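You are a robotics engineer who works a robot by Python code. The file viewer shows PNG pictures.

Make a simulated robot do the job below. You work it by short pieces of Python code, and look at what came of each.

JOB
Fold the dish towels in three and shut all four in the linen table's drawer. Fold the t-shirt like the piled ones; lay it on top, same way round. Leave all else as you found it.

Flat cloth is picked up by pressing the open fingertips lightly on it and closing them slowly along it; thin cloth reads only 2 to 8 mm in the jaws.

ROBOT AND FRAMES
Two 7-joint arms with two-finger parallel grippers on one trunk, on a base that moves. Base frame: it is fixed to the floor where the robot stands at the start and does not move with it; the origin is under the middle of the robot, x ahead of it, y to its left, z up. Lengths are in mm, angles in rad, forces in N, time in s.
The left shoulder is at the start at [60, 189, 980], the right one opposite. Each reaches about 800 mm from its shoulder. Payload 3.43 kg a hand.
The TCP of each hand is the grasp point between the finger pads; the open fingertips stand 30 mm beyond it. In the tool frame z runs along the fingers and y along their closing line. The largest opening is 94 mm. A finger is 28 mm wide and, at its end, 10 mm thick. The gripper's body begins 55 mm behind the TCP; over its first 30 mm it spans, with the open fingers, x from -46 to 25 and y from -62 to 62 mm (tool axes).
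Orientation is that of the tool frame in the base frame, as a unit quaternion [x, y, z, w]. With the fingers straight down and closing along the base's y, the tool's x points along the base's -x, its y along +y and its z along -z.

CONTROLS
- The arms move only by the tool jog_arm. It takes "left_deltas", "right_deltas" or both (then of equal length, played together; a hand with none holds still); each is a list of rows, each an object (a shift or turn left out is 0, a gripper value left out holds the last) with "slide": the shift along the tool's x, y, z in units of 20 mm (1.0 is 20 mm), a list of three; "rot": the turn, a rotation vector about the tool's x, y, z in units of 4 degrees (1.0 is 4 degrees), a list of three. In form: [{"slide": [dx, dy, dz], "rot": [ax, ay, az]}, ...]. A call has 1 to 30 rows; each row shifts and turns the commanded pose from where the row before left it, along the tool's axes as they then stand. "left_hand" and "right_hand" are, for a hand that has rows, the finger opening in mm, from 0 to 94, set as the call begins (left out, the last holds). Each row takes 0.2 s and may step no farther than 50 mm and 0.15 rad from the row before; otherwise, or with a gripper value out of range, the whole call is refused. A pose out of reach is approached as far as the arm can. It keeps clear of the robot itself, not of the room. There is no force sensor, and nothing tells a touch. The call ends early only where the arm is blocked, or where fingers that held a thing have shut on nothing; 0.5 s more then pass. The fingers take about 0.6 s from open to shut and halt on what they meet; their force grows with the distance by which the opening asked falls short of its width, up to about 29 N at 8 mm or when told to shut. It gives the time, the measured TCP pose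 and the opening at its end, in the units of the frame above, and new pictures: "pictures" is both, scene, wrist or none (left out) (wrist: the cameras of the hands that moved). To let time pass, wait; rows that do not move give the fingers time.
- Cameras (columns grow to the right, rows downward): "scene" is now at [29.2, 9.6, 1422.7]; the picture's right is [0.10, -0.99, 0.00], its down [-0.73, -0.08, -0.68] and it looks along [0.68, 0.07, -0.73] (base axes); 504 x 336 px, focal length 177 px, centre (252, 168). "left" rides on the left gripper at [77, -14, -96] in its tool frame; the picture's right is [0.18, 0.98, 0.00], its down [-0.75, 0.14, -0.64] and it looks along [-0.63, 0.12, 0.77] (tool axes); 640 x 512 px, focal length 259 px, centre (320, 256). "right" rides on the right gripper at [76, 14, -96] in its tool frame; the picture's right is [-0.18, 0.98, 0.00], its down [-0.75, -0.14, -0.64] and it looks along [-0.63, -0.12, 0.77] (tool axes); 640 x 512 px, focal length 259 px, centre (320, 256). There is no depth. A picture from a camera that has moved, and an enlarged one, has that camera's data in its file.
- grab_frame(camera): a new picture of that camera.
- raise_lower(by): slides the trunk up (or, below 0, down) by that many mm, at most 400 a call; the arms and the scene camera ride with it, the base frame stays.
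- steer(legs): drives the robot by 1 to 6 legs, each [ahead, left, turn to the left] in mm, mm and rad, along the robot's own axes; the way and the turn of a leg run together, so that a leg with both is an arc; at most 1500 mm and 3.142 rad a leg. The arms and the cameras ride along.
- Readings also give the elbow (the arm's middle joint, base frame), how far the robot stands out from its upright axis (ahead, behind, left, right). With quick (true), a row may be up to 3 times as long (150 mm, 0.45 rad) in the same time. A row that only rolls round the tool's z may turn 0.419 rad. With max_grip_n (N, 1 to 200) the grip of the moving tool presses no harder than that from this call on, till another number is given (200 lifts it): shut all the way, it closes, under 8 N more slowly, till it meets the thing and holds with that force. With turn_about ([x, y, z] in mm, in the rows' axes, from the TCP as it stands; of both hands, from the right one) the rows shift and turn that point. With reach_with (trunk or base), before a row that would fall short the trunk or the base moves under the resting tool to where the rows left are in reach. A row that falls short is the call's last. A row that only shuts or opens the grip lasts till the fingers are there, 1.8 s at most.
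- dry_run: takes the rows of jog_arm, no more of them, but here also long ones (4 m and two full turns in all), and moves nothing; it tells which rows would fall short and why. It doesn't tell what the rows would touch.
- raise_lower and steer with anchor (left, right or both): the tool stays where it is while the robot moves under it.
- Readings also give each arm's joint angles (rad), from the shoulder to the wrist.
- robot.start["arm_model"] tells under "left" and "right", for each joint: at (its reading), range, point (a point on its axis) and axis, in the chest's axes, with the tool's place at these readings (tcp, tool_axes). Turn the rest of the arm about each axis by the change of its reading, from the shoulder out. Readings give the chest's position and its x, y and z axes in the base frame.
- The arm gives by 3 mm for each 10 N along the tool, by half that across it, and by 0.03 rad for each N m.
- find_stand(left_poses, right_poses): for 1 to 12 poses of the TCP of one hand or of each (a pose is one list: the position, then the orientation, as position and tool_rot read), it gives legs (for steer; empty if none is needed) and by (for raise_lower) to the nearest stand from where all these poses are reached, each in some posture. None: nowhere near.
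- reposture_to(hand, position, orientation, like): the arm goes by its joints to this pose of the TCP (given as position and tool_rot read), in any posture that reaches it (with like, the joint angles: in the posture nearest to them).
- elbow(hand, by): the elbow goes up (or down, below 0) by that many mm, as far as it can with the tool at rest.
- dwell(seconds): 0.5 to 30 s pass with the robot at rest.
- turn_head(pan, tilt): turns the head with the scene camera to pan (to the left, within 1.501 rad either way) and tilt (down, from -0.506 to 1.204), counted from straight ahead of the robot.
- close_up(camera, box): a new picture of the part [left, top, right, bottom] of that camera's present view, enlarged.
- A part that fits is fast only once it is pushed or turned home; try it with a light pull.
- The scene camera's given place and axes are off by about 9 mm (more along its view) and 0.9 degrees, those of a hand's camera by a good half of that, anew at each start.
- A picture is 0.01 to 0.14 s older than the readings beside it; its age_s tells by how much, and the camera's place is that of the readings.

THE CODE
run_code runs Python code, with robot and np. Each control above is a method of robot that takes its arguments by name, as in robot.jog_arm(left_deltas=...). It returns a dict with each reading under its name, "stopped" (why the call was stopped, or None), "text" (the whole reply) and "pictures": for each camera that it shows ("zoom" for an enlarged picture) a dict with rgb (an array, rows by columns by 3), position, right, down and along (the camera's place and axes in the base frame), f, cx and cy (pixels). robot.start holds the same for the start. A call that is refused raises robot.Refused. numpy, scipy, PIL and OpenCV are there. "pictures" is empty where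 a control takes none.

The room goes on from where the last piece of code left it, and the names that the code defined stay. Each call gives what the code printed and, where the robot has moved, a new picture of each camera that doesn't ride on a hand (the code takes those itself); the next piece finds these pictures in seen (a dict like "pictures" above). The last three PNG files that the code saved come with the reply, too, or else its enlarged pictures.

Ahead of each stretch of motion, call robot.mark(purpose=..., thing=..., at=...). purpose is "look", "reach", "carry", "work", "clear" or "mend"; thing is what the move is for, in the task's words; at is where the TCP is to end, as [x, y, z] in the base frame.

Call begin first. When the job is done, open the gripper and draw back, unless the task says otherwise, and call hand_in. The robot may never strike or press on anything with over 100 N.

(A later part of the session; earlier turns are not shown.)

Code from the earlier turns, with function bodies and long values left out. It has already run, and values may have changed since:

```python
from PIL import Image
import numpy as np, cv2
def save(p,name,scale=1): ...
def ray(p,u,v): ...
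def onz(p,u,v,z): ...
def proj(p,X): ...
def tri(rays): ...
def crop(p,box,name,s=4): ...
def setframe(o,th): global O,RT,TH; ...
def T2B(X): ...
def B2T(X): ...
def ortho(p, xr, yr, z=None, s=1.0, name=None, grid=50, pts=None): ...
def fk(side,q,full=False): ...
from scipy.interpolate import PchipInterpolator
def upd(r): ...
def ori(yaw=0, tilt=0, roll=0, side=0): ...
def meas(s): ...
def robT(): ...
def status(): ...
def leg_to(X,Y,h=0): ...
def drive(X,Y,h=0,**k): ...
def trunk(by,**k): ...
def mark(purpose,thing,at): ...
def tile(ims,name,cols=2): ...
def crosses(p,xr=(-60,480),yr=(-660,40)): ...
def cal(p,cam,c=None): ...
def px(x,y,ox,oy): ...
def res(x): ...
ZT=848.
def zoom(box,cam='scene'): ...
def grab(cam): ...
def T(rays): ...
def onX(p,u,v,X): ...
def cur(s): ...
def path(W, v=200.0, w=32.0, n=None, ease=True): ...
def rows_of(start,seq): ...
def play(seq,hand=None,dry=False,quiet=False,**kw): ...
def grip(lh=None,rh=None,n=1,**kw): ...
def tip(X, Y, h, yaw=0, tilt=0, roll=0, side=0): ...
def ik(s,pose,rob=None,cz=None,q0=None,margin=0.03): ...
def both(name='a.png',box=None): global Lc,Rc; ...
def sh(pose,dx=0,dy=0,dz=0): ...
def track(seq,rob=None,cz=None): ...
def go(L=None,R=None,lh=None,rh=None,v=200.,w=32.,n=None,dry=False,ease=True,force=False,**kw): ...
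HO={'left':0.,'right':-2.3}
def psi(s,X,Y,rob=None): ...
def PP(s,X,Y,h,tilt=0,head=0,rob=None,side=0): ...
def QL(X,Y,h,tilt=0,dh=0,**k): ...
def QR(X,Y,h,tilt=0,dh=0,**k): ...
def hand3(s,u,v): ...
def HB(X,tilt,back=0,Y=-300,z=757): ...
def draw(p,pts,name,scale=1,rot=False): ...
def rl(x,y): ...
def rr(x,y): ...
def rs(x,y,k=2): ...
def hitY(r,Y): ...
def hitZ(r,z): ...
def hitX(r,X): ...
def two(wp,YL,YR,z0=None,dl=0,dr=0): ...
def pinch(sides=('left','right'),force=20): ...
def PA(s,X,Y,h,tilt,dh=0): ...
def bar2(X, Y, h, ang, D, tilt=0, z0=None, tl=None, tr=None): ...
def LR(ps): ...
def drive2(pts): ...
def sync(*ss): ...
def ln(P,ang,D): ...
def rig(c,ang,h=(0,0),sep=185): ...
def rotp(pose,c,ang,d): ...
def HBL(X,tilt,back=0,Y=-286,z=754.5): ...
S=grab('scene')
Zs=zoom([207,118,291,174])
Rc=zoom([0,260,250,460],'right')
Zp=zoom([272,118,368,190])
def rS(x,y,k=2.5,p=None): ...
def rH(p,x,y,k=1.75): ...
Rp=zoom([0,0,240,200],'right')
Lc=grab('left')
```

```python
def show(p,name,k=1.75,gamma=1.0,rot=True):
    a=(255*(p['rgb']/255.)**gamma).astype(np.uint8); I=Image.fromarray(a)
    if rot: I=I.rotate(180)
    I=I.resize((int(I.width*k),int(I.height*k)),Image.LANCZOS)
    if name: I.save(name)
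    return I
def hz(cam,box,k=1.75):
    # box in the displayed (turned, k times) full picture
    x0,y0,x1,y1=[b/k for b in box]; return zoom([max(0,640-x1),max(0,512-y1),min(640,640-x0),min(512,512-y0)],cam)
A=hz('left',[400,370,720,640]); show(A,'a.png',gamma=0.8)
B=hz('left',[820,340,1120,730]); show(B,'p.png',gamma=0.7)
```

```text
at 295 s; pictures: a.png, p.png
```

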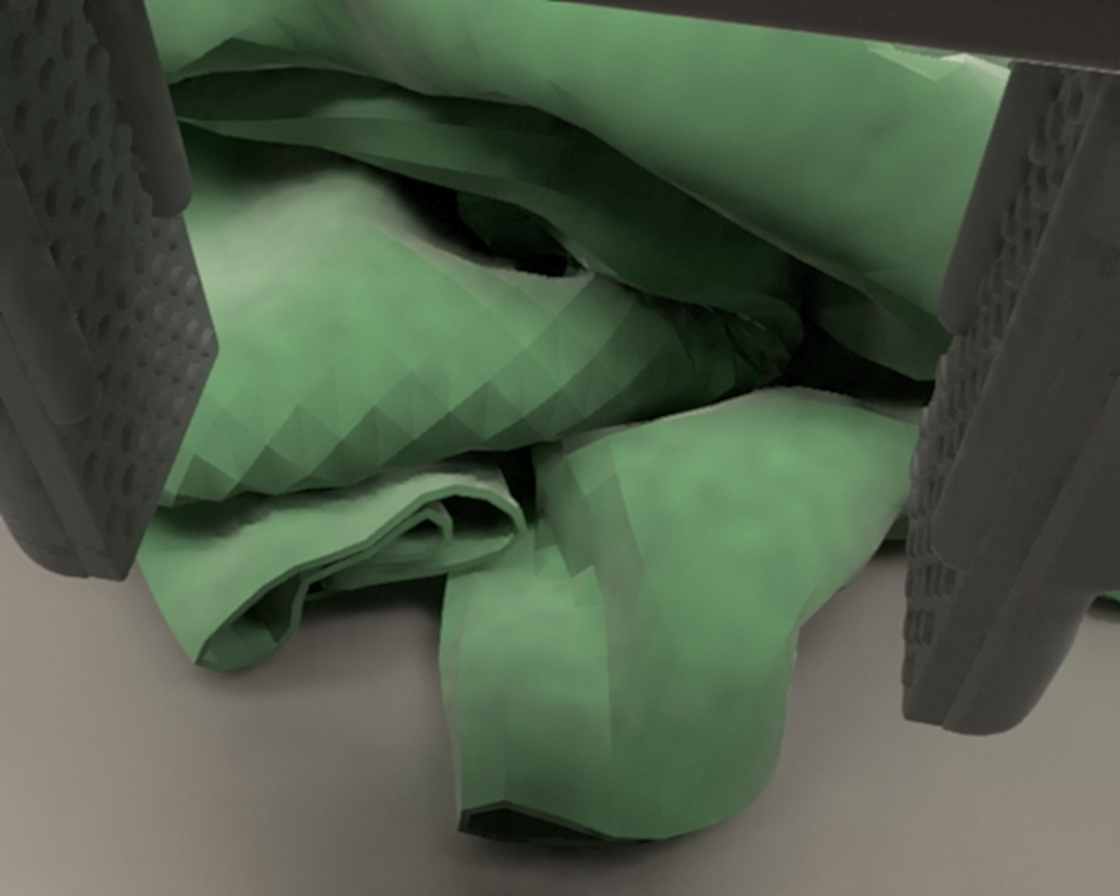

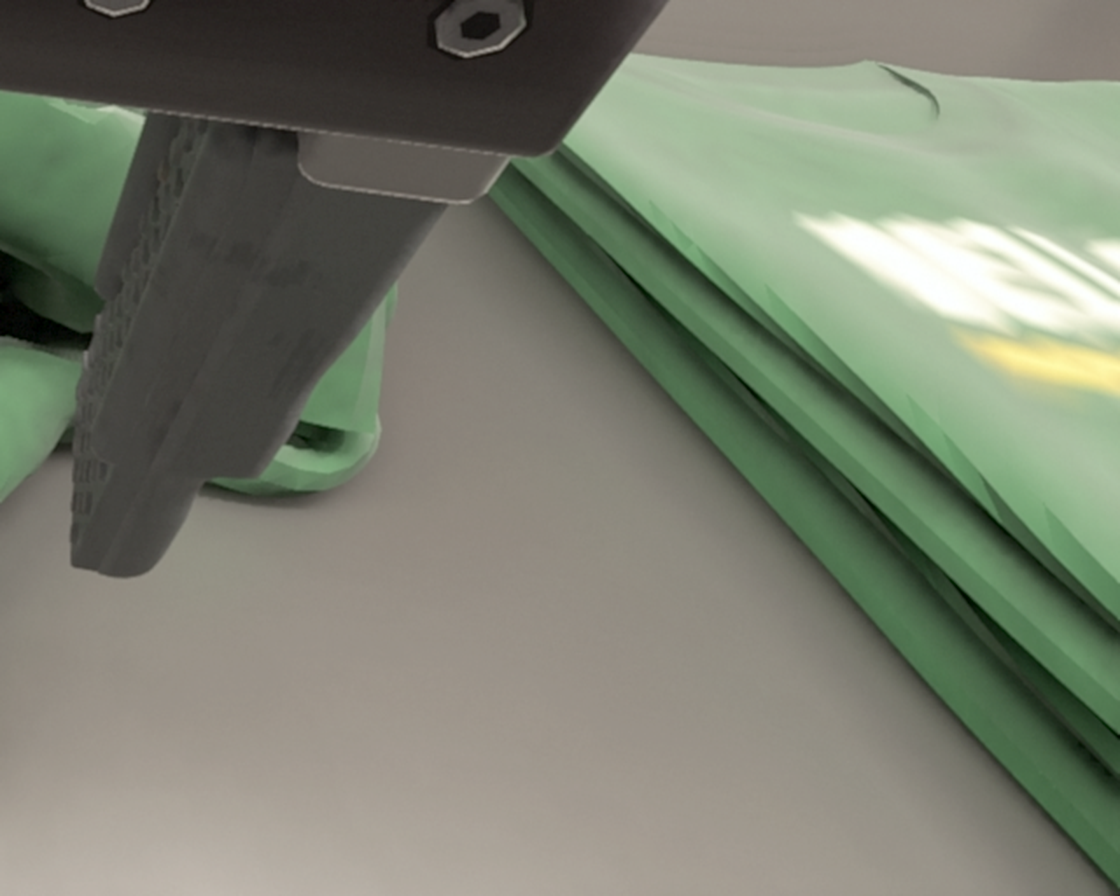

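```python
print('cuff tip',T([rS(419,728),rH(A,197,662)]))
print('cuff right',T([rS(537,661),rH(A,525,522)]))
print('cuff left back',T([rS(385,685),rH(A,140,552)]))
print('flap corner',T([rS(521,778),rH(A,460,828)]))
print('flap neck',T([rS(510,687),rH(A,447,577)]))
print('sleeve lobe',hitZ(rH(A,300,480),872),hitZ(rH(A,300,480),862), hitZ(rS(440,668),872))
```

```text
cuff tip (array([ 238.2  , -875.664,  849.386]), array([0.3, 0.3]))
cuff right (array([ 258.351, -916.251,  859.669]), array([0.3, 0.3]))
cuff left back (array([ 255.704, -863.406,  849.753]), array([0., 0.]))
flap corner (array([ 219.272, -911.296,  846.806]), array([0.6, 0.6]))
flap neck (array([ 250.849, -906.69 ,  855.37 ]), array([0.1, 0.1]))
sleeve lobe [ 249.911 -887.056  872.   ] [ 260.116 -885.153  862.   ] [ 247.71  -884.575  872.   ]
at 295 s; pictures: none, as the robot has not moved
```

```python
mark('reach','t-shirt',[236,-874,ZT+30])
go(L=[PP('left',236,-884,32,17,18),PP('left',246,-877,1,18,25)],lh=32,v=[90,60],w=35)
A=hz('left',[400,400,720,680]); show(A,'a.png',gamma=0.8)
```

```text
t=296.6 left at [ 235.314 -873.058  883.8  ] err [-1.565  2.283  3.242] rot err [ 0.1  0.1 -0. ] w 31.7
at 297 s; pictures: scene, a.png
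```

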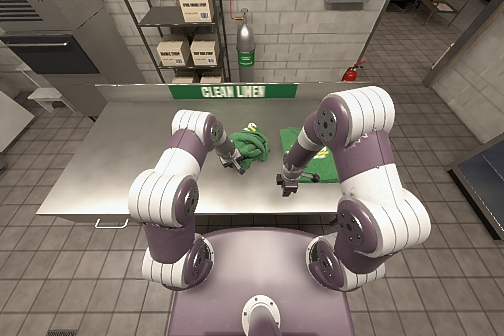

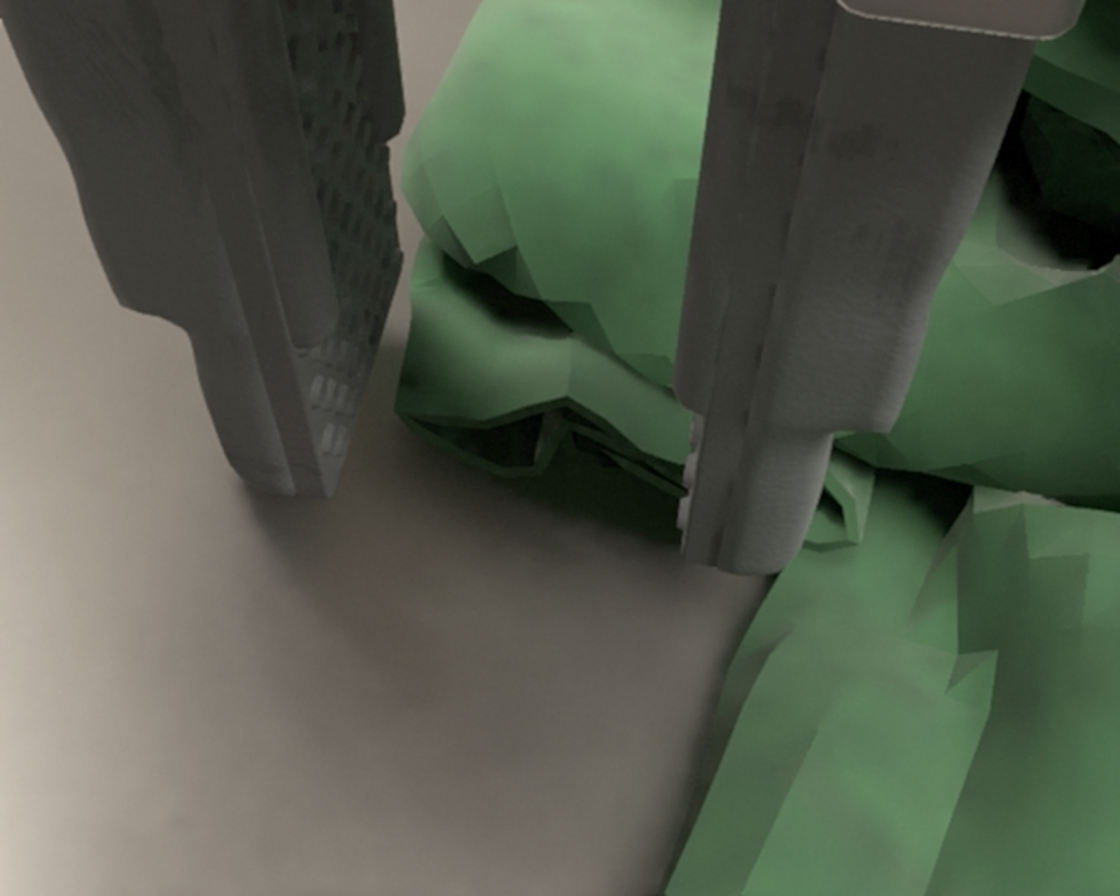

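```python
pinch(('left',),25)
A=hz('left',[400,400,720,680]); show(A,'a.png',gamma=0.8)
mark('work','t-shirt',[215,-800,ZT+330])
go(L=[PP('left',240,-868,50,20,22),PP('left',230,-810,300,40,0)],v=[80,170],max_grip_n=25)
Zs=zoom([170,70,320,190]); show(Zs,'s.png',k=2.4,rot=False)
Rc=grab('right'); show(Rc,'p.png',gamma=0.8)
```

```text
t=298.7 left at [ 236.037 -873.414  882.4  ] err [-0.842  1.927  1.842] rot err [ 0.  -0.2 -0. ] w 6.0
t=299.1 left at [ 235.815 -873.443  882.5  ] err [-1.064  1.898  1.942] rot err [-0.1 -0.5 -0. ] w 4.4
t=301.9 left at [ 208.403 -807.126 1178.9  ] err [-2.325  2.228  0.21 ] rot err [-0.2 -0.1  0.2] w 3.9
at 302 s; pictures: scene, a.png, s.png, p.png
```

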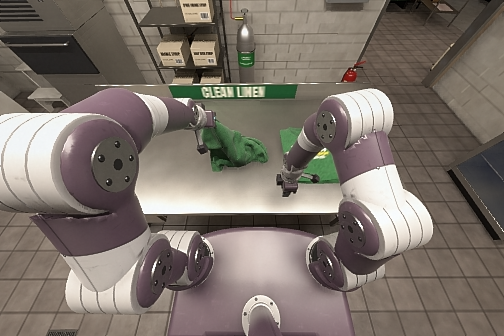

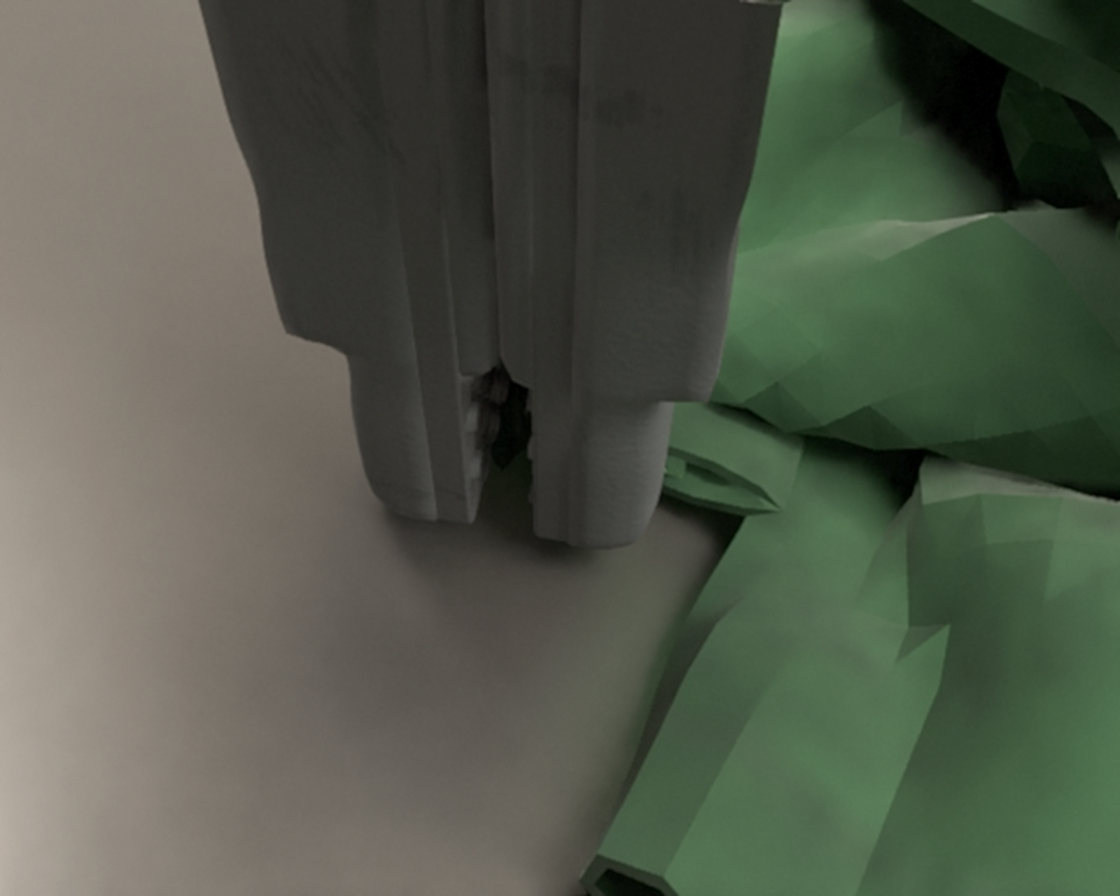

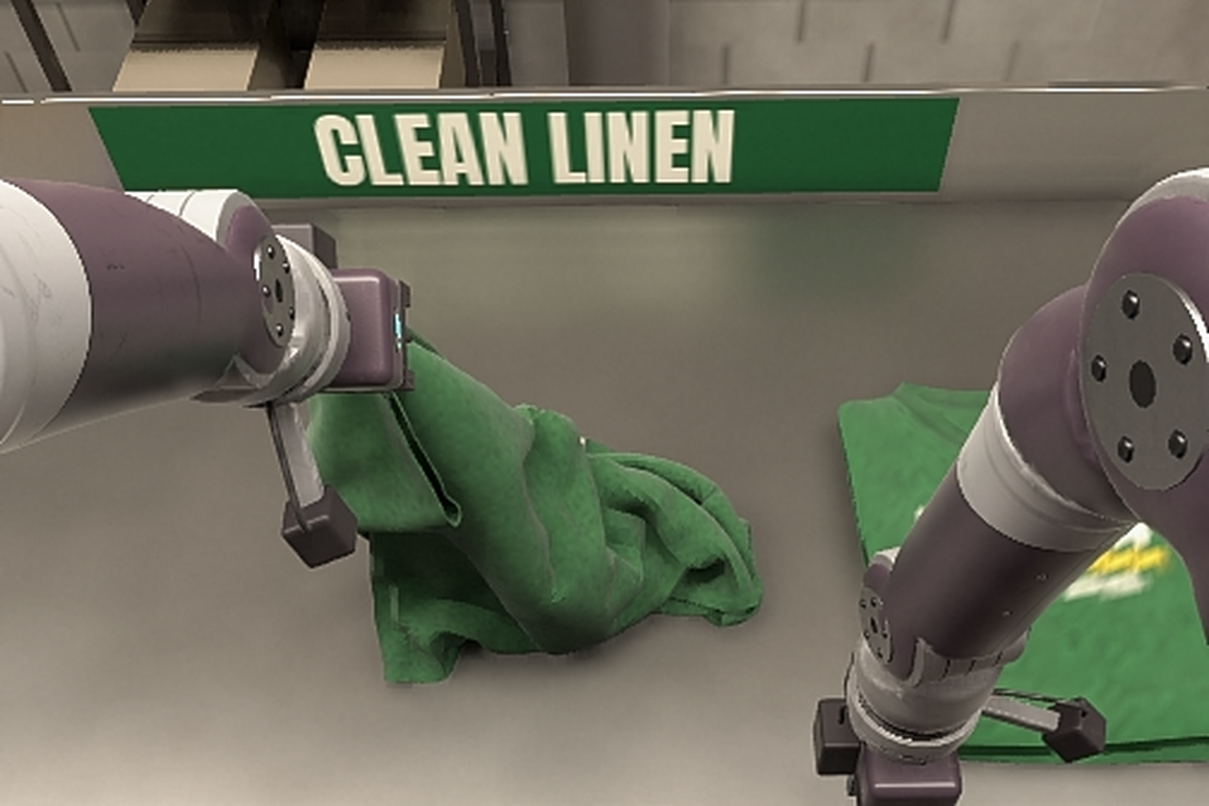

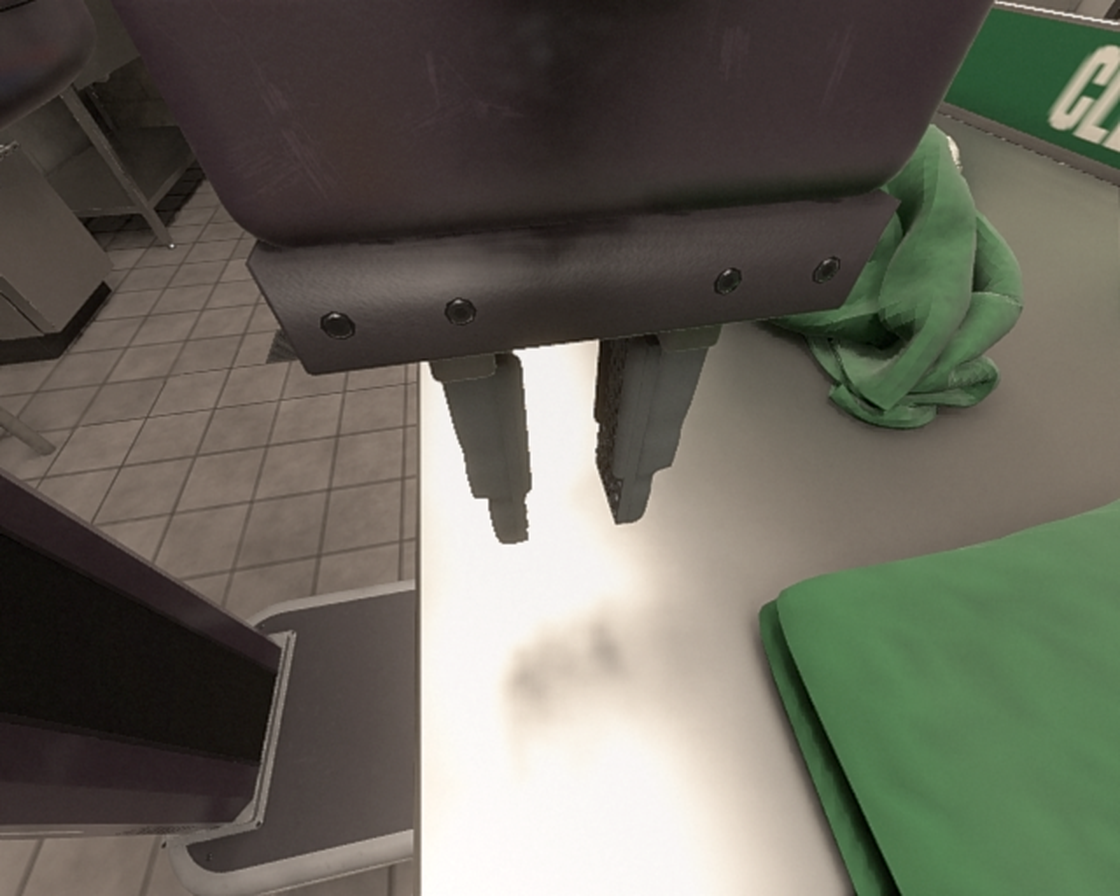

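```python
mark('work','t-shirt',[250,-830,1660])
r=trunk(225); status()
for h,t in[(650,65),(800,90),(900,100)]:
    print(h,t,ik('left',PP('left',270,-840,h,t,-5)))
go(L=[PP('left',250,-825,660,65,-3),PP('left',270,-840,800,88,-5)],dry=True)
```

```text
t 305.6 robot [-265.396 -983.762   -0.012] chest z 1409.1
  left [ 209.679 -807.229 1402.6  ] z-axis [ 0.642 -0.02  -0.767] y-axis [ 0.004  1.    -0.023] w 3.9 q [-0.017, -0.188, 0.499, 1.95, 0.021, 0.183, 0.012]
  right [   65.    -1101.151  1173.3  ] z-axis [-0.002 -0.004 -1.   ] y-axis [-1.     0.     0.002] w 27.8 q [-0.271, 0.251, 0.654, 1.998, -0.012, 0.239, -1.299]
650 65 (array([-0.08 , -0.284,  0.41 ,  1.977, -0.023, -0.095,  0.029]), 1.5613328604448256e-05)
800 90 (array([-0.079, -0.284,  0.18 ,  2.039, -0.007, -0.363,  0.014]), 1.3942103879510047e-05)
900 100 (array([-0.079, -0.284,  0.155,  1.846, -0.008, -0.32 ,  0.015]), 1.0790891707231534e-05)
dry 9 rows: left hand would fall short: row 4 (row 4: joint 2 at its end (1 is at the shoulder); short by 7.0 mm and 0.035 rad; another posture of the arm reaches the last pose; with reach_with the robot looks for a place from which the rows are in reach)
left j5 [ 0.   0.   0.1 -0.1 -0.  -0.  -0.  -0.  -0. ] 
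   j6 [ 0.2  0.1  0.  -0.  -0.1 -0.2 -0.2 -0.3 -0.3] 
   end [-0.079 -0.305  0.208  1.997 -0.009 -0.293  0.015  0.   ]
at 306 s; pictures: scene
```

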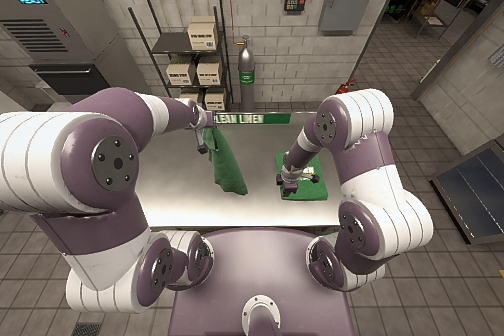

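```python
go(L=[PP('left',290,-825,660,65,-3),PP('left',330,-840,810,88,-5)],R=[PP('right',90,-1130,300,25,60),PP('right',110,-1130,300,55,35)],rh=60,v=170,w=40)
S=grab('scene'); show(S,'s.png',k=2.4,rot=False)
Rc=grab('right'); show(Rc,'p.png',gamma=0.8)
status()
```

```text
dry 11 rows: right hand would fall short: row 11 (row 11: the arm would meet the robot's body; short by 1.0 mm and 0.07 rad; the last pose is in reach with the trunk moved by -50.0 mm; with reach_with the robot looks for a place from which the rows are in reach)
left j5 [ 0.   0.   0.   0.  -0.1 -0.  -0.  -0.  -0.  -0.  -0. ] 
   j6 [ 0.2  0.1  0.1  0.  -0.  -0.1 -0.1 -0.1 -0.2 -0.2 -0.2] 
   end [-0.069 -0.193  0.349  1.686 -0.009 -0.235  0.005  0.   ]
right j5 [ 0.   0.2  0.3 -0.2 -0.  -0.  -0.1 -0.1 -0.1 -0.   0. ] 
   j6 [ 0.2  0.1  0.1 -0.1 -0.3 -0.4 -0.6 -0.7 -0.9 -1.1 -1.1] 
   end [-0.151 -0.134  1.522  1.936  0.003 -1.142 -0.474  0.   ]
Traceback (most recent call last):
  File "code129", line 1, in <module>
    go(L=[PP('left',290,-825,660,65,-3),PP('left',330,-840,810,88,-5)],R=[PP('right',90,-1130,300,25,60),PP('right',110,-1130,300,55,35)],rh=60,v=170,w=40)
    ~~^^^^^^^^^^^^^^^^^^^^^^^^^^^^^^^^^^^^^^^^^^^^^^^^^^^^^^^^^^^^^^^^^^^^^^^^^^^^^^^^^^^^^^^^^^^^^^^^^^^^^^^^^^^^^^^^^^^^^^^^^^^^^^^^^^^^^^^^^^^^^^^^^^^^^
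  File "code19", line 24, in go
    if not force: raise RuntimeError('not in reach; nothing moved')
                  ^^^^^^^^^^^^^^^^^^^^^^^^^^^^^^^^^^^^^^^^^^^^^^^^^
RuntimeError: not in reach; nothing moved
at 307 s; pictures: scene
```

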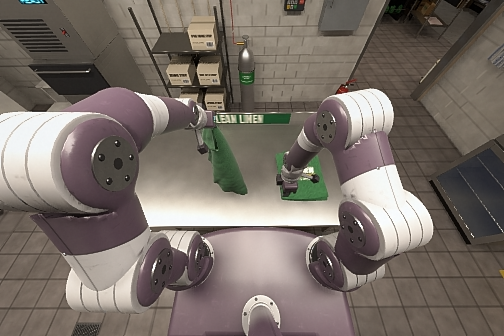

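```python
go(L=[PP('left',290,-825,660,65,-3),PP('left',330,-840,810,88,-5)],R=[PP('right',120,-1050,310,22,62),PP('right',175,-990,320,48,30)],rh=60,v=170,w=40)
S=grab('scene'); show(S,'s.png',k=2.4,rot=False)
Rc=grab('right'); show(Rc,'p.png',gamma=0.8)
status()
```

```text
dry 11 rows: right hand would fall short: row 8, 9, 10 (row 8: joint 2, 7 at its end (1 is at the shoulder); short by 6.0 mm and 0.07 rad; another posture of the arm reaches the last pose; with reach_with the robot looks for a place from which the rows are in reach)
left j5 [ 0.  0.  0.  0. -0. -0.  0.  0.  0. -0. -0.] 
   j6 [ 0.2  0.1  0.1  0.  -0.  -0.1 -0.1 -0.1 -0.2 -0.2 -0.2] 
   end [-0.069 -0.203  0.37   1.672 -0.009 -0.232  0.005  0.   ]
right j5 [ 0.1  0.2  0.4  0.5  0.6 -0.3 -0.2 -0.2 -0.1 -0.   0. ] 
   j6 [ 0.2  0.1  0.1  0.1  0.  -0.1 -0.2 -0.3 -0.4 -0.5 -0.6] 
   end [-0.463 -0.111  1.365  1.625  0.004 -0.574 -0.077  0.   ]
Traceback (most recent call last):
  File "code130", line 1, in <module>
    go(L=[PP('left',290,-825,660,65,-3),PP('left',330,-840,810,88,-5)],R=[PP('right',120,-1050,310,22,62),PP('right',175,-990,320,48,30)],rh=60,v=170,w=40)
    ~~^^^^^^^^^^^^^^^^^^^^^^^^^^^^^^^^^^^^^^^^^^^^^^^^^^^^^^^^^^^^^^^^^^^^^^^^^^^^^^^^^^^^^^^^^^^^^^^^^^^^^^^^^^^^^^^^^^^^^^^^^^^^^^^^^^^^^^^^^^^^^^^^^^^^^
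  File "code19", line 24, in go
    if not force: raise RuntimeError('not in reach; nothing moved')
                  ^^^^^^^^^^^^^^^^^^^^^^^^^^^^^^^^^^^^^^^^^^^^^^^^^
RuntimeError: not in reach; nothing moved
at 307 s; pictures: scene
```

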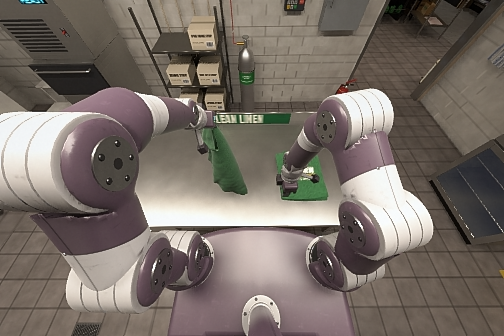

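```python
go(L=[PP('left',290,-825,660,65,-3),PP('left',330,-850,820,88,-5)],v=170,w=40)
S=grab('scene'); show(S,'s.png',k=2.4,rot=False)
Zs=zoom([150,30,330,200]); show(Zs,'p.png',k=2.4,rot=False,gamma=0.75)
status()
```

```text
t=310.4 left at [ 299.013 -848.379 1682.6  ] err [-1.162 -1.434  1.562] rot err [-0.1 -0.  -0.1] w 3.6
t 310.4 robot [-265.396 -983.762   -0.012] chest z 1413.0
  left [ 299.013 -848.379 1682.6  ] z-axis [ 0.994 -0.103 -0.034] y-axis [ 0.103  0.995 -0.017] w 3.6 q [-0.094, -0.206, 0.384, 1.623, -0.005, -0.197, 0.023]
  right [   65.083 -1101.095  1173.8  ] z-axis [-0.002 -0.004 -1.   ] y-axis [-1.     0.     0.002] w 27.8 q [-0.271, 0.251, 0.675, 1.983, -0.014, 0.234, -1.299]
at 311 s; pictures: scene, s.png, p.png
```

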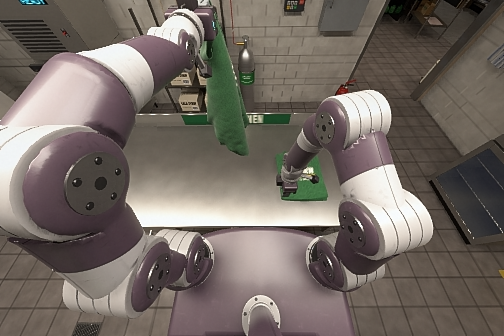

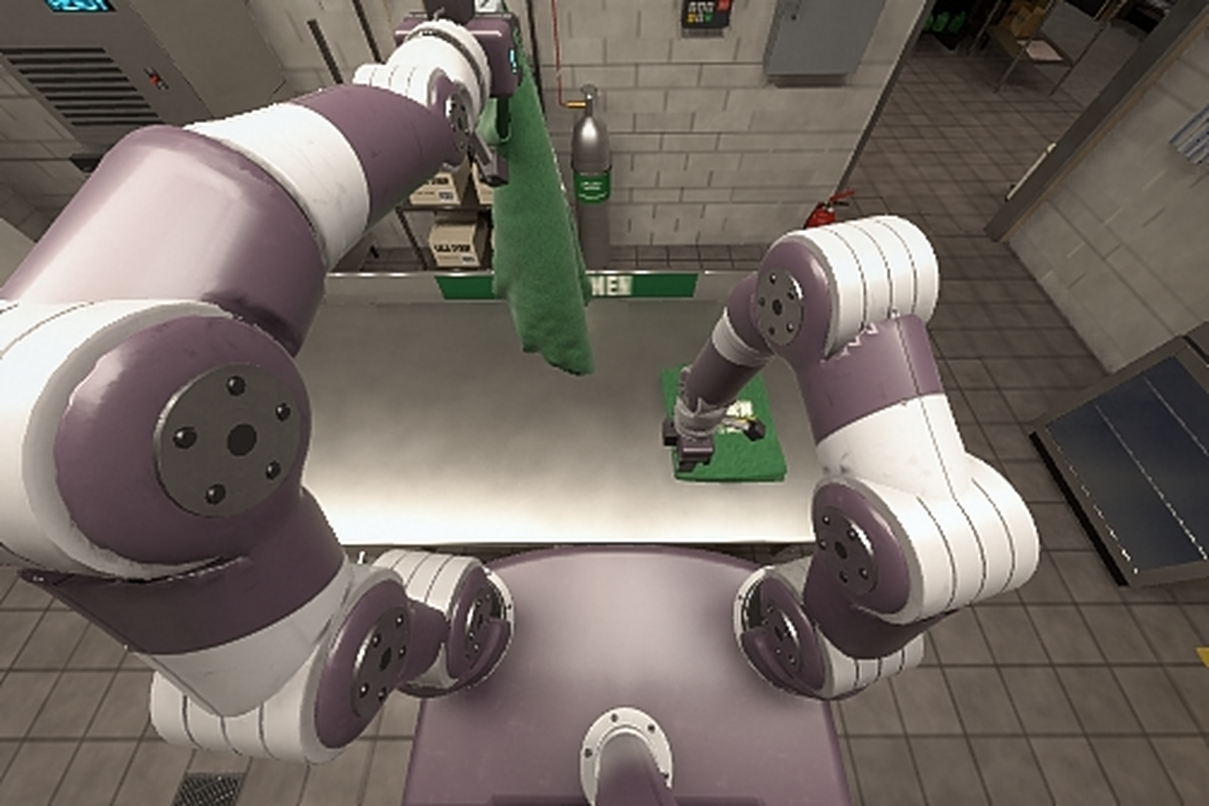

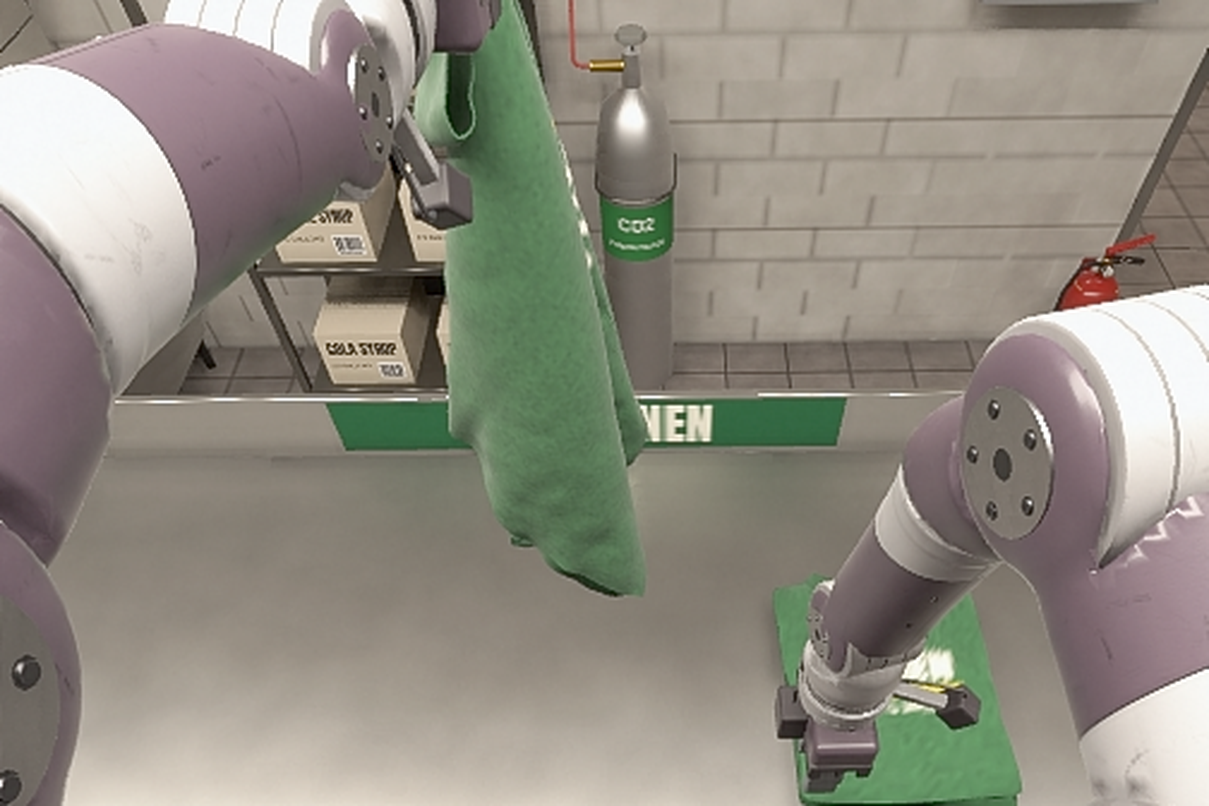

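```python
for p in [(645,595),(630,465),(450,430),(520,545),(460,138),(575,200)]:
    print(p,hitX(rS(*p,k=2.4),310).round(),hitX(rS(*p,k=2.4),370).round())
both('a.png')
Z2=zoom([200,60,270,165]); show(Z2,'p.png',k=2.6,rot=False,gamma=0.7)
```

```text
(645, 595) [ 310. -942. 1077.] [ 370. -939.  995.]
(630, 465) [ 310. -934. 1280.] [ 370. -930. 1219.]
(450, 430) [ 310. -778. 1324.] [ 370. -757. 1268.]
(520, 545) [ 310. -815. 1166.] [ 370. -798. 1093.]
(460, 138) [ 310. -839. 1566.] [ 370. -825. 1536.]
(575, 200) [ 310. -907. 1526.] [ 370. -901. 1492.]
at 312 s; pictures: a.png, p.png
```

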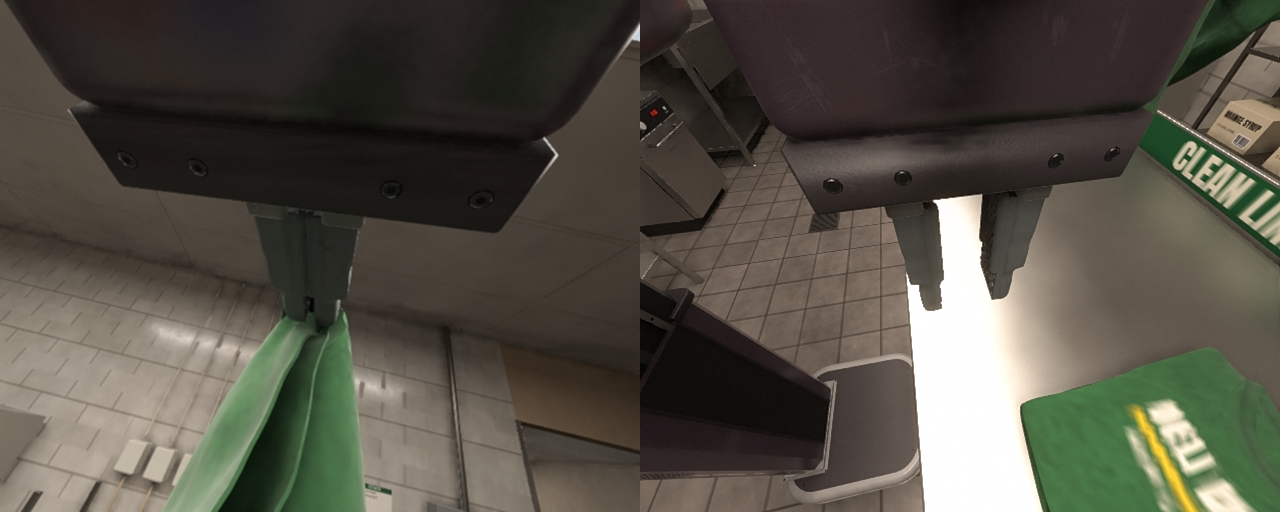

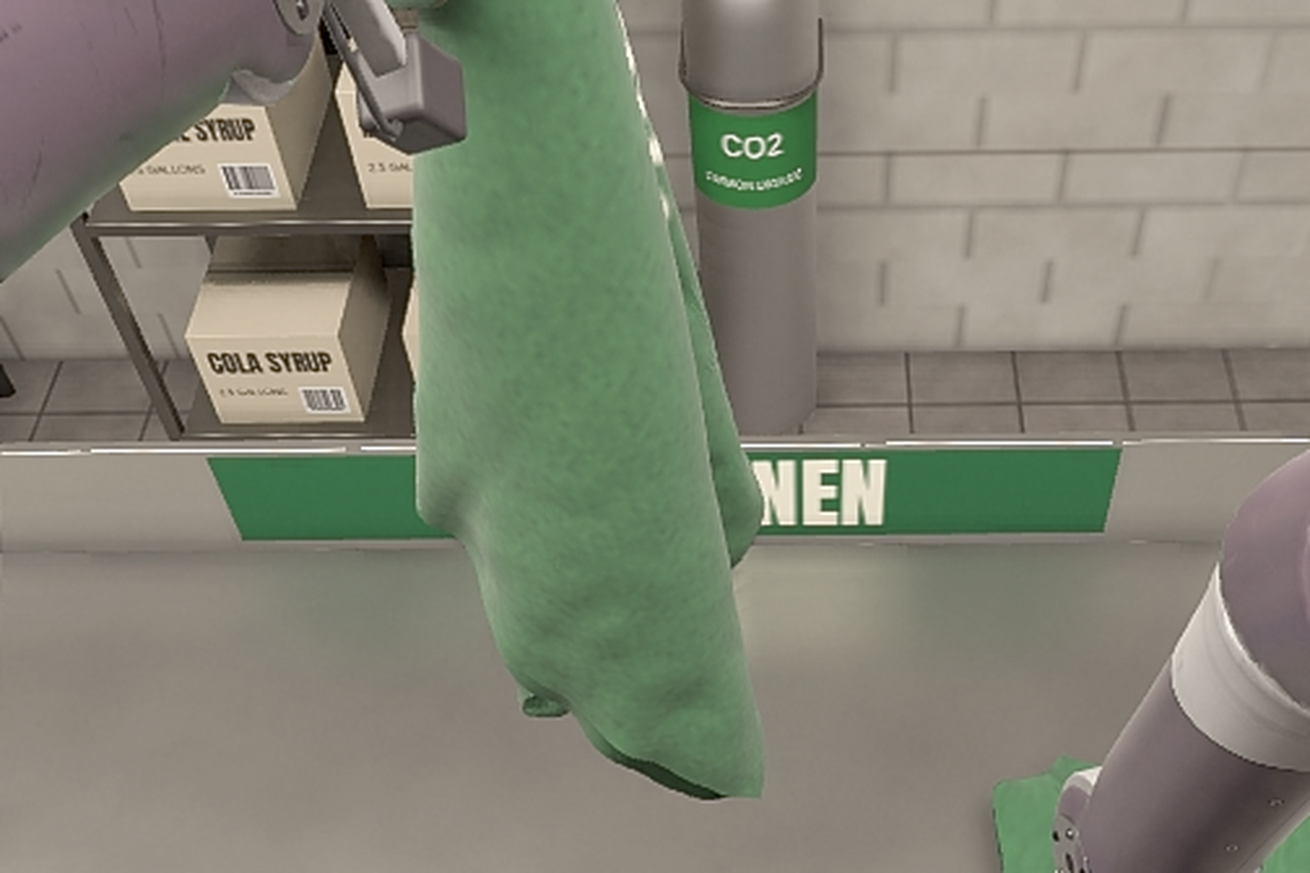

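```python
Rc=grab('right')
Zp=zoom([262,145,346,201])
I1=ortho(Rc,(100,560),(-1480,-1080),z=875,s=1.6)
I2=ortho(Zp,(100,560),(-1480,-1080),z=875,s=1.6)
tile([I1,I2],'o.png')
B=hz('right',[620,580,1120,896]); show(B,'p.png',gamma=0.8)
show(Zp,'s.png',k=2.4,rot=False,gamma=0.8)
```

```text
at 312 s; pictures: o.png, p.png, s.png
```

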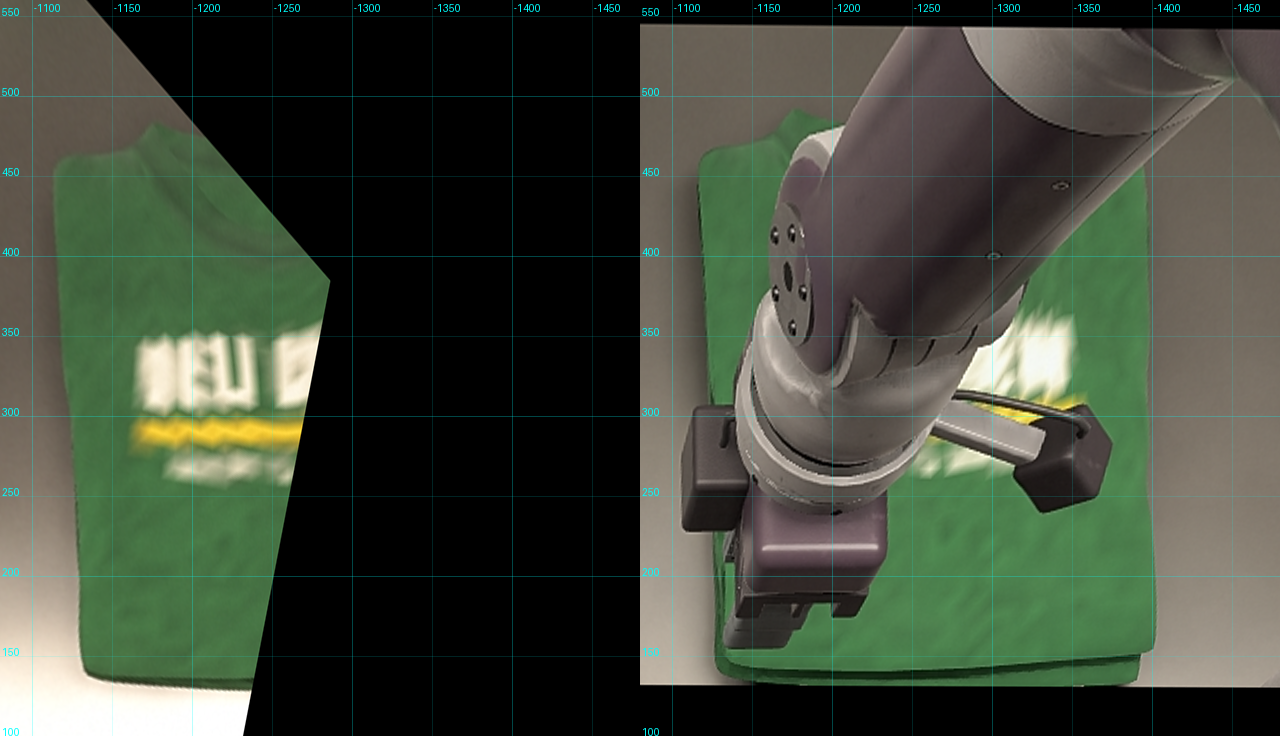

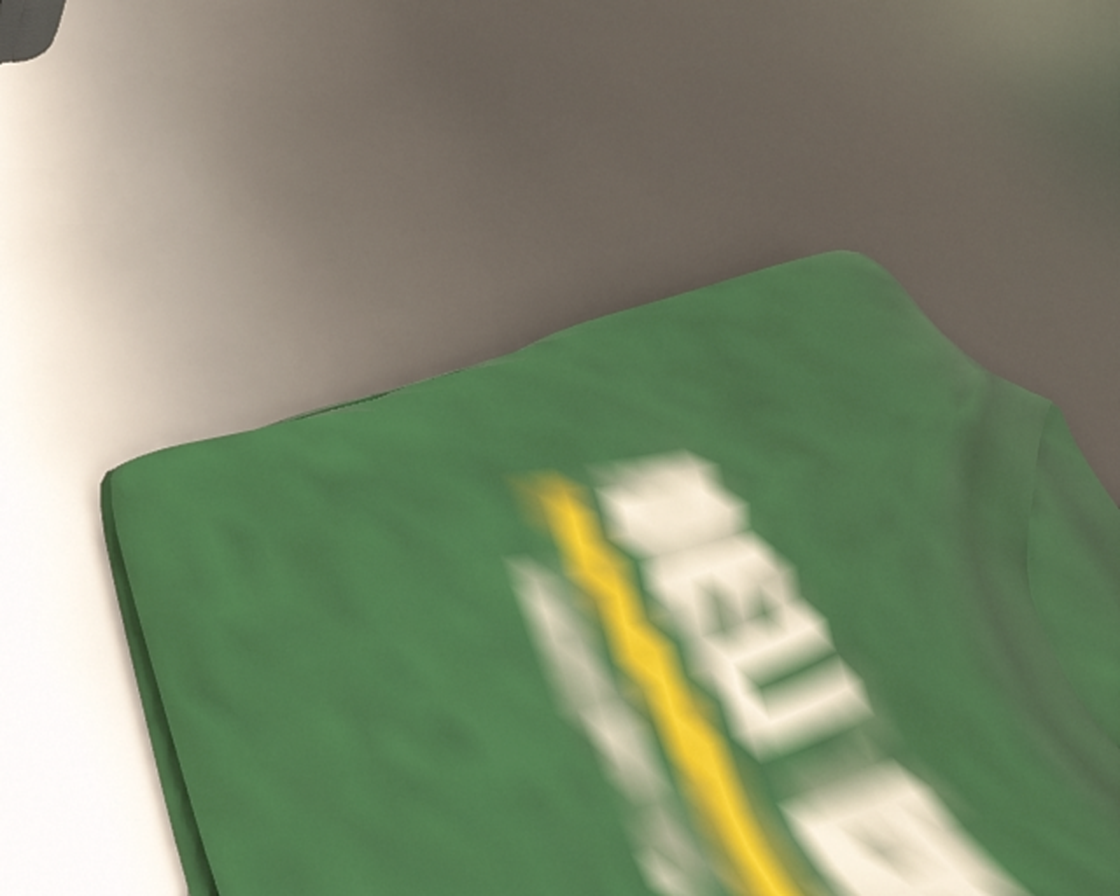

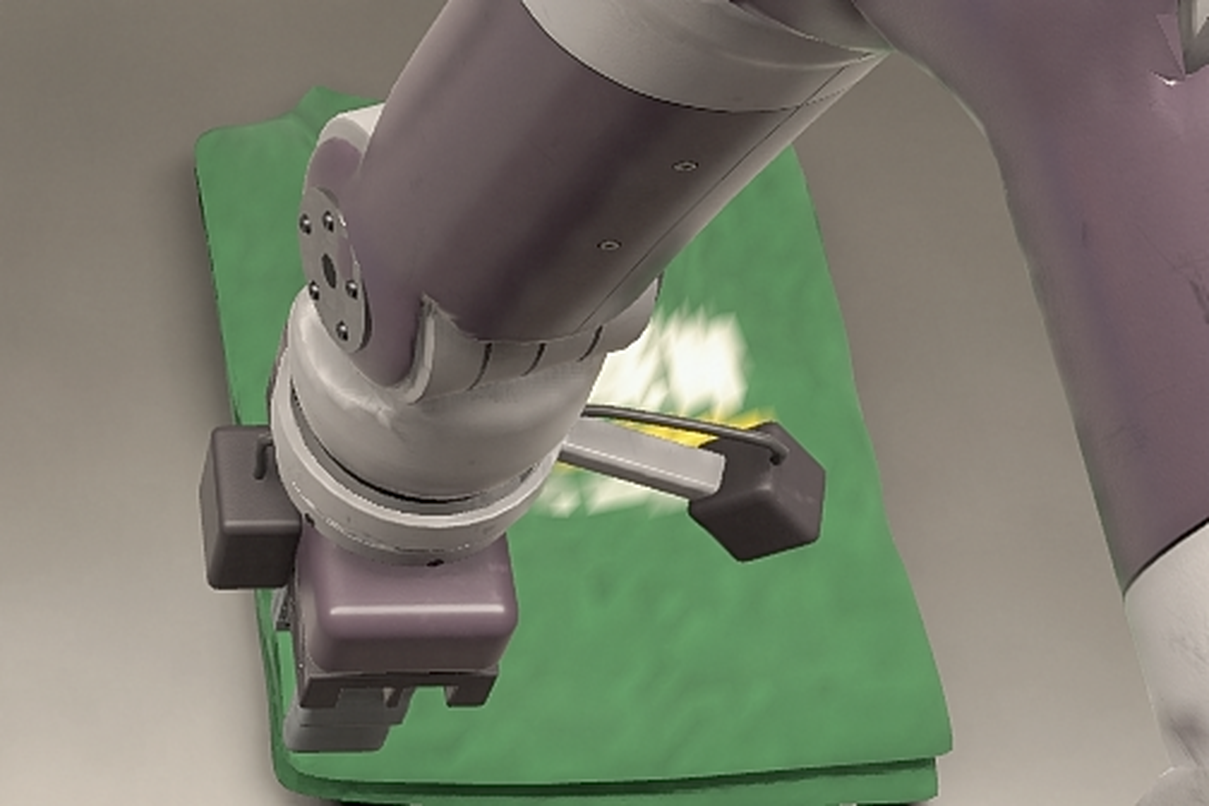

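```python
def par(s,pose=None):
    p,R=cur(s) if pose is None else pose; t=p+30*R[:,2]; a=psi(s,t[0],t[1]); z=R[:,2]
    tilt=np.degrees(np.arctan2(z[0]*np.cos(np.radians(a))+z[1]*np.sin(np.radians(a)),-z[2]))
    M=ori(a,tilt,0).T@R; roll=-np.degrees(np.arctan2(M[1,0],M[0,0]))
    return np.array([t[0],t[1],t[2]-ZT-abs(R[2,0])*12-HO[s],tilt,a+roll])
def dense(s,wps,m=5):
    P=np.array([par(s)]+[list(w) for w in wps],float); k=np.arange(len(P))
    d=np.r_[0,np.cumsum(np.maximum(np.linalg.norm(np.diff(P[:,:3],axis=0),axis=1),4*np.abs(np.diff(P[:,3:],axis=0)).max(1))+1e-2)]
    tt=np.interp(np.arange(1,m*(len(P)-1)+1)/m,k,d)
    Q=PchipInterpolator(d,P)(tt) if len(P)>2 else P[0]+np.outer(tt/d[-1],P[1]-P[0])
    return [PP(s,*q) for q in Q]
def gop(L=None,R=None,v=200.,m=5,**k):
    a={}
    if L is not None: a['L']=dense('left',L,m)
    if R is not None: a['R']=dense('right',R,m)
    return go(**a,v=np.repeat(v,m) if np.ndim(v) else v,**k)
print(par('left'),par('right'))
mark('reach','t-shirt',[190,-1010,1190])
gop(R=[(150,-1060,300,25,62),(205,-1010,300,55,24)],rh=60,v=170,w=45)
Rc=grab('right'); show(Rc,'p.png',gamma=0.7)
```

```text
[ 330. -850.  820.   88.   -5.] [   65.027 -1101.201   298.058    -0.156    89.983]
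t=316.4 right at [  181.808 -1020.211  1172.4  ] err [-0.353 -1.141 -0.329] rot err [0.  0.  0.2] w 59.8
at 316 s; pictures: scene, p.png
```

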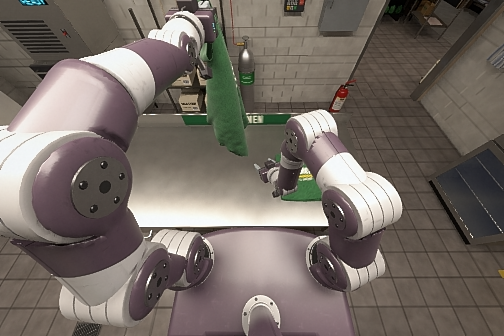

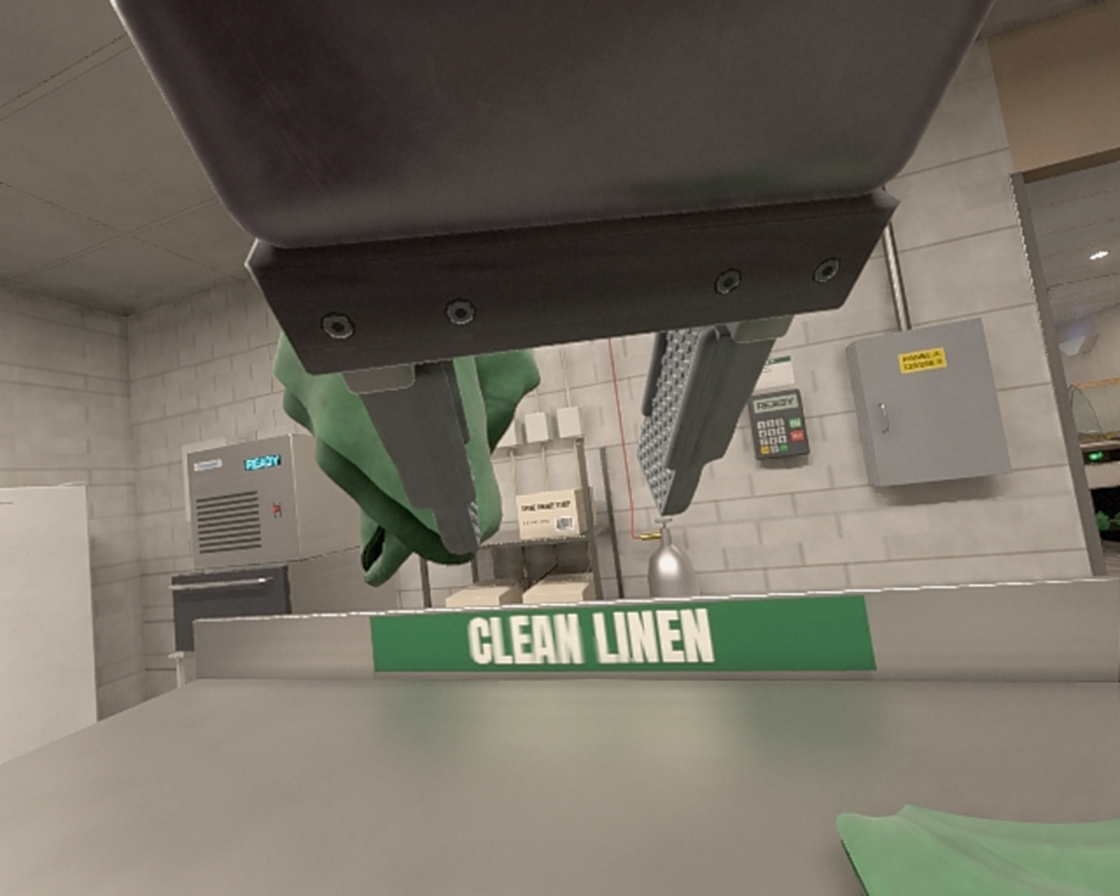

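```python
A=hz('right',[240,320,600,610]); show(A,'p.png',gamma=0.6)
Zs=zoom([200,80,284,164]); show(Zs,'s.png',k=2.5,rot=False,gamma=0.7)
```

```text
at 316 s; pictures: p.png, s.png
```

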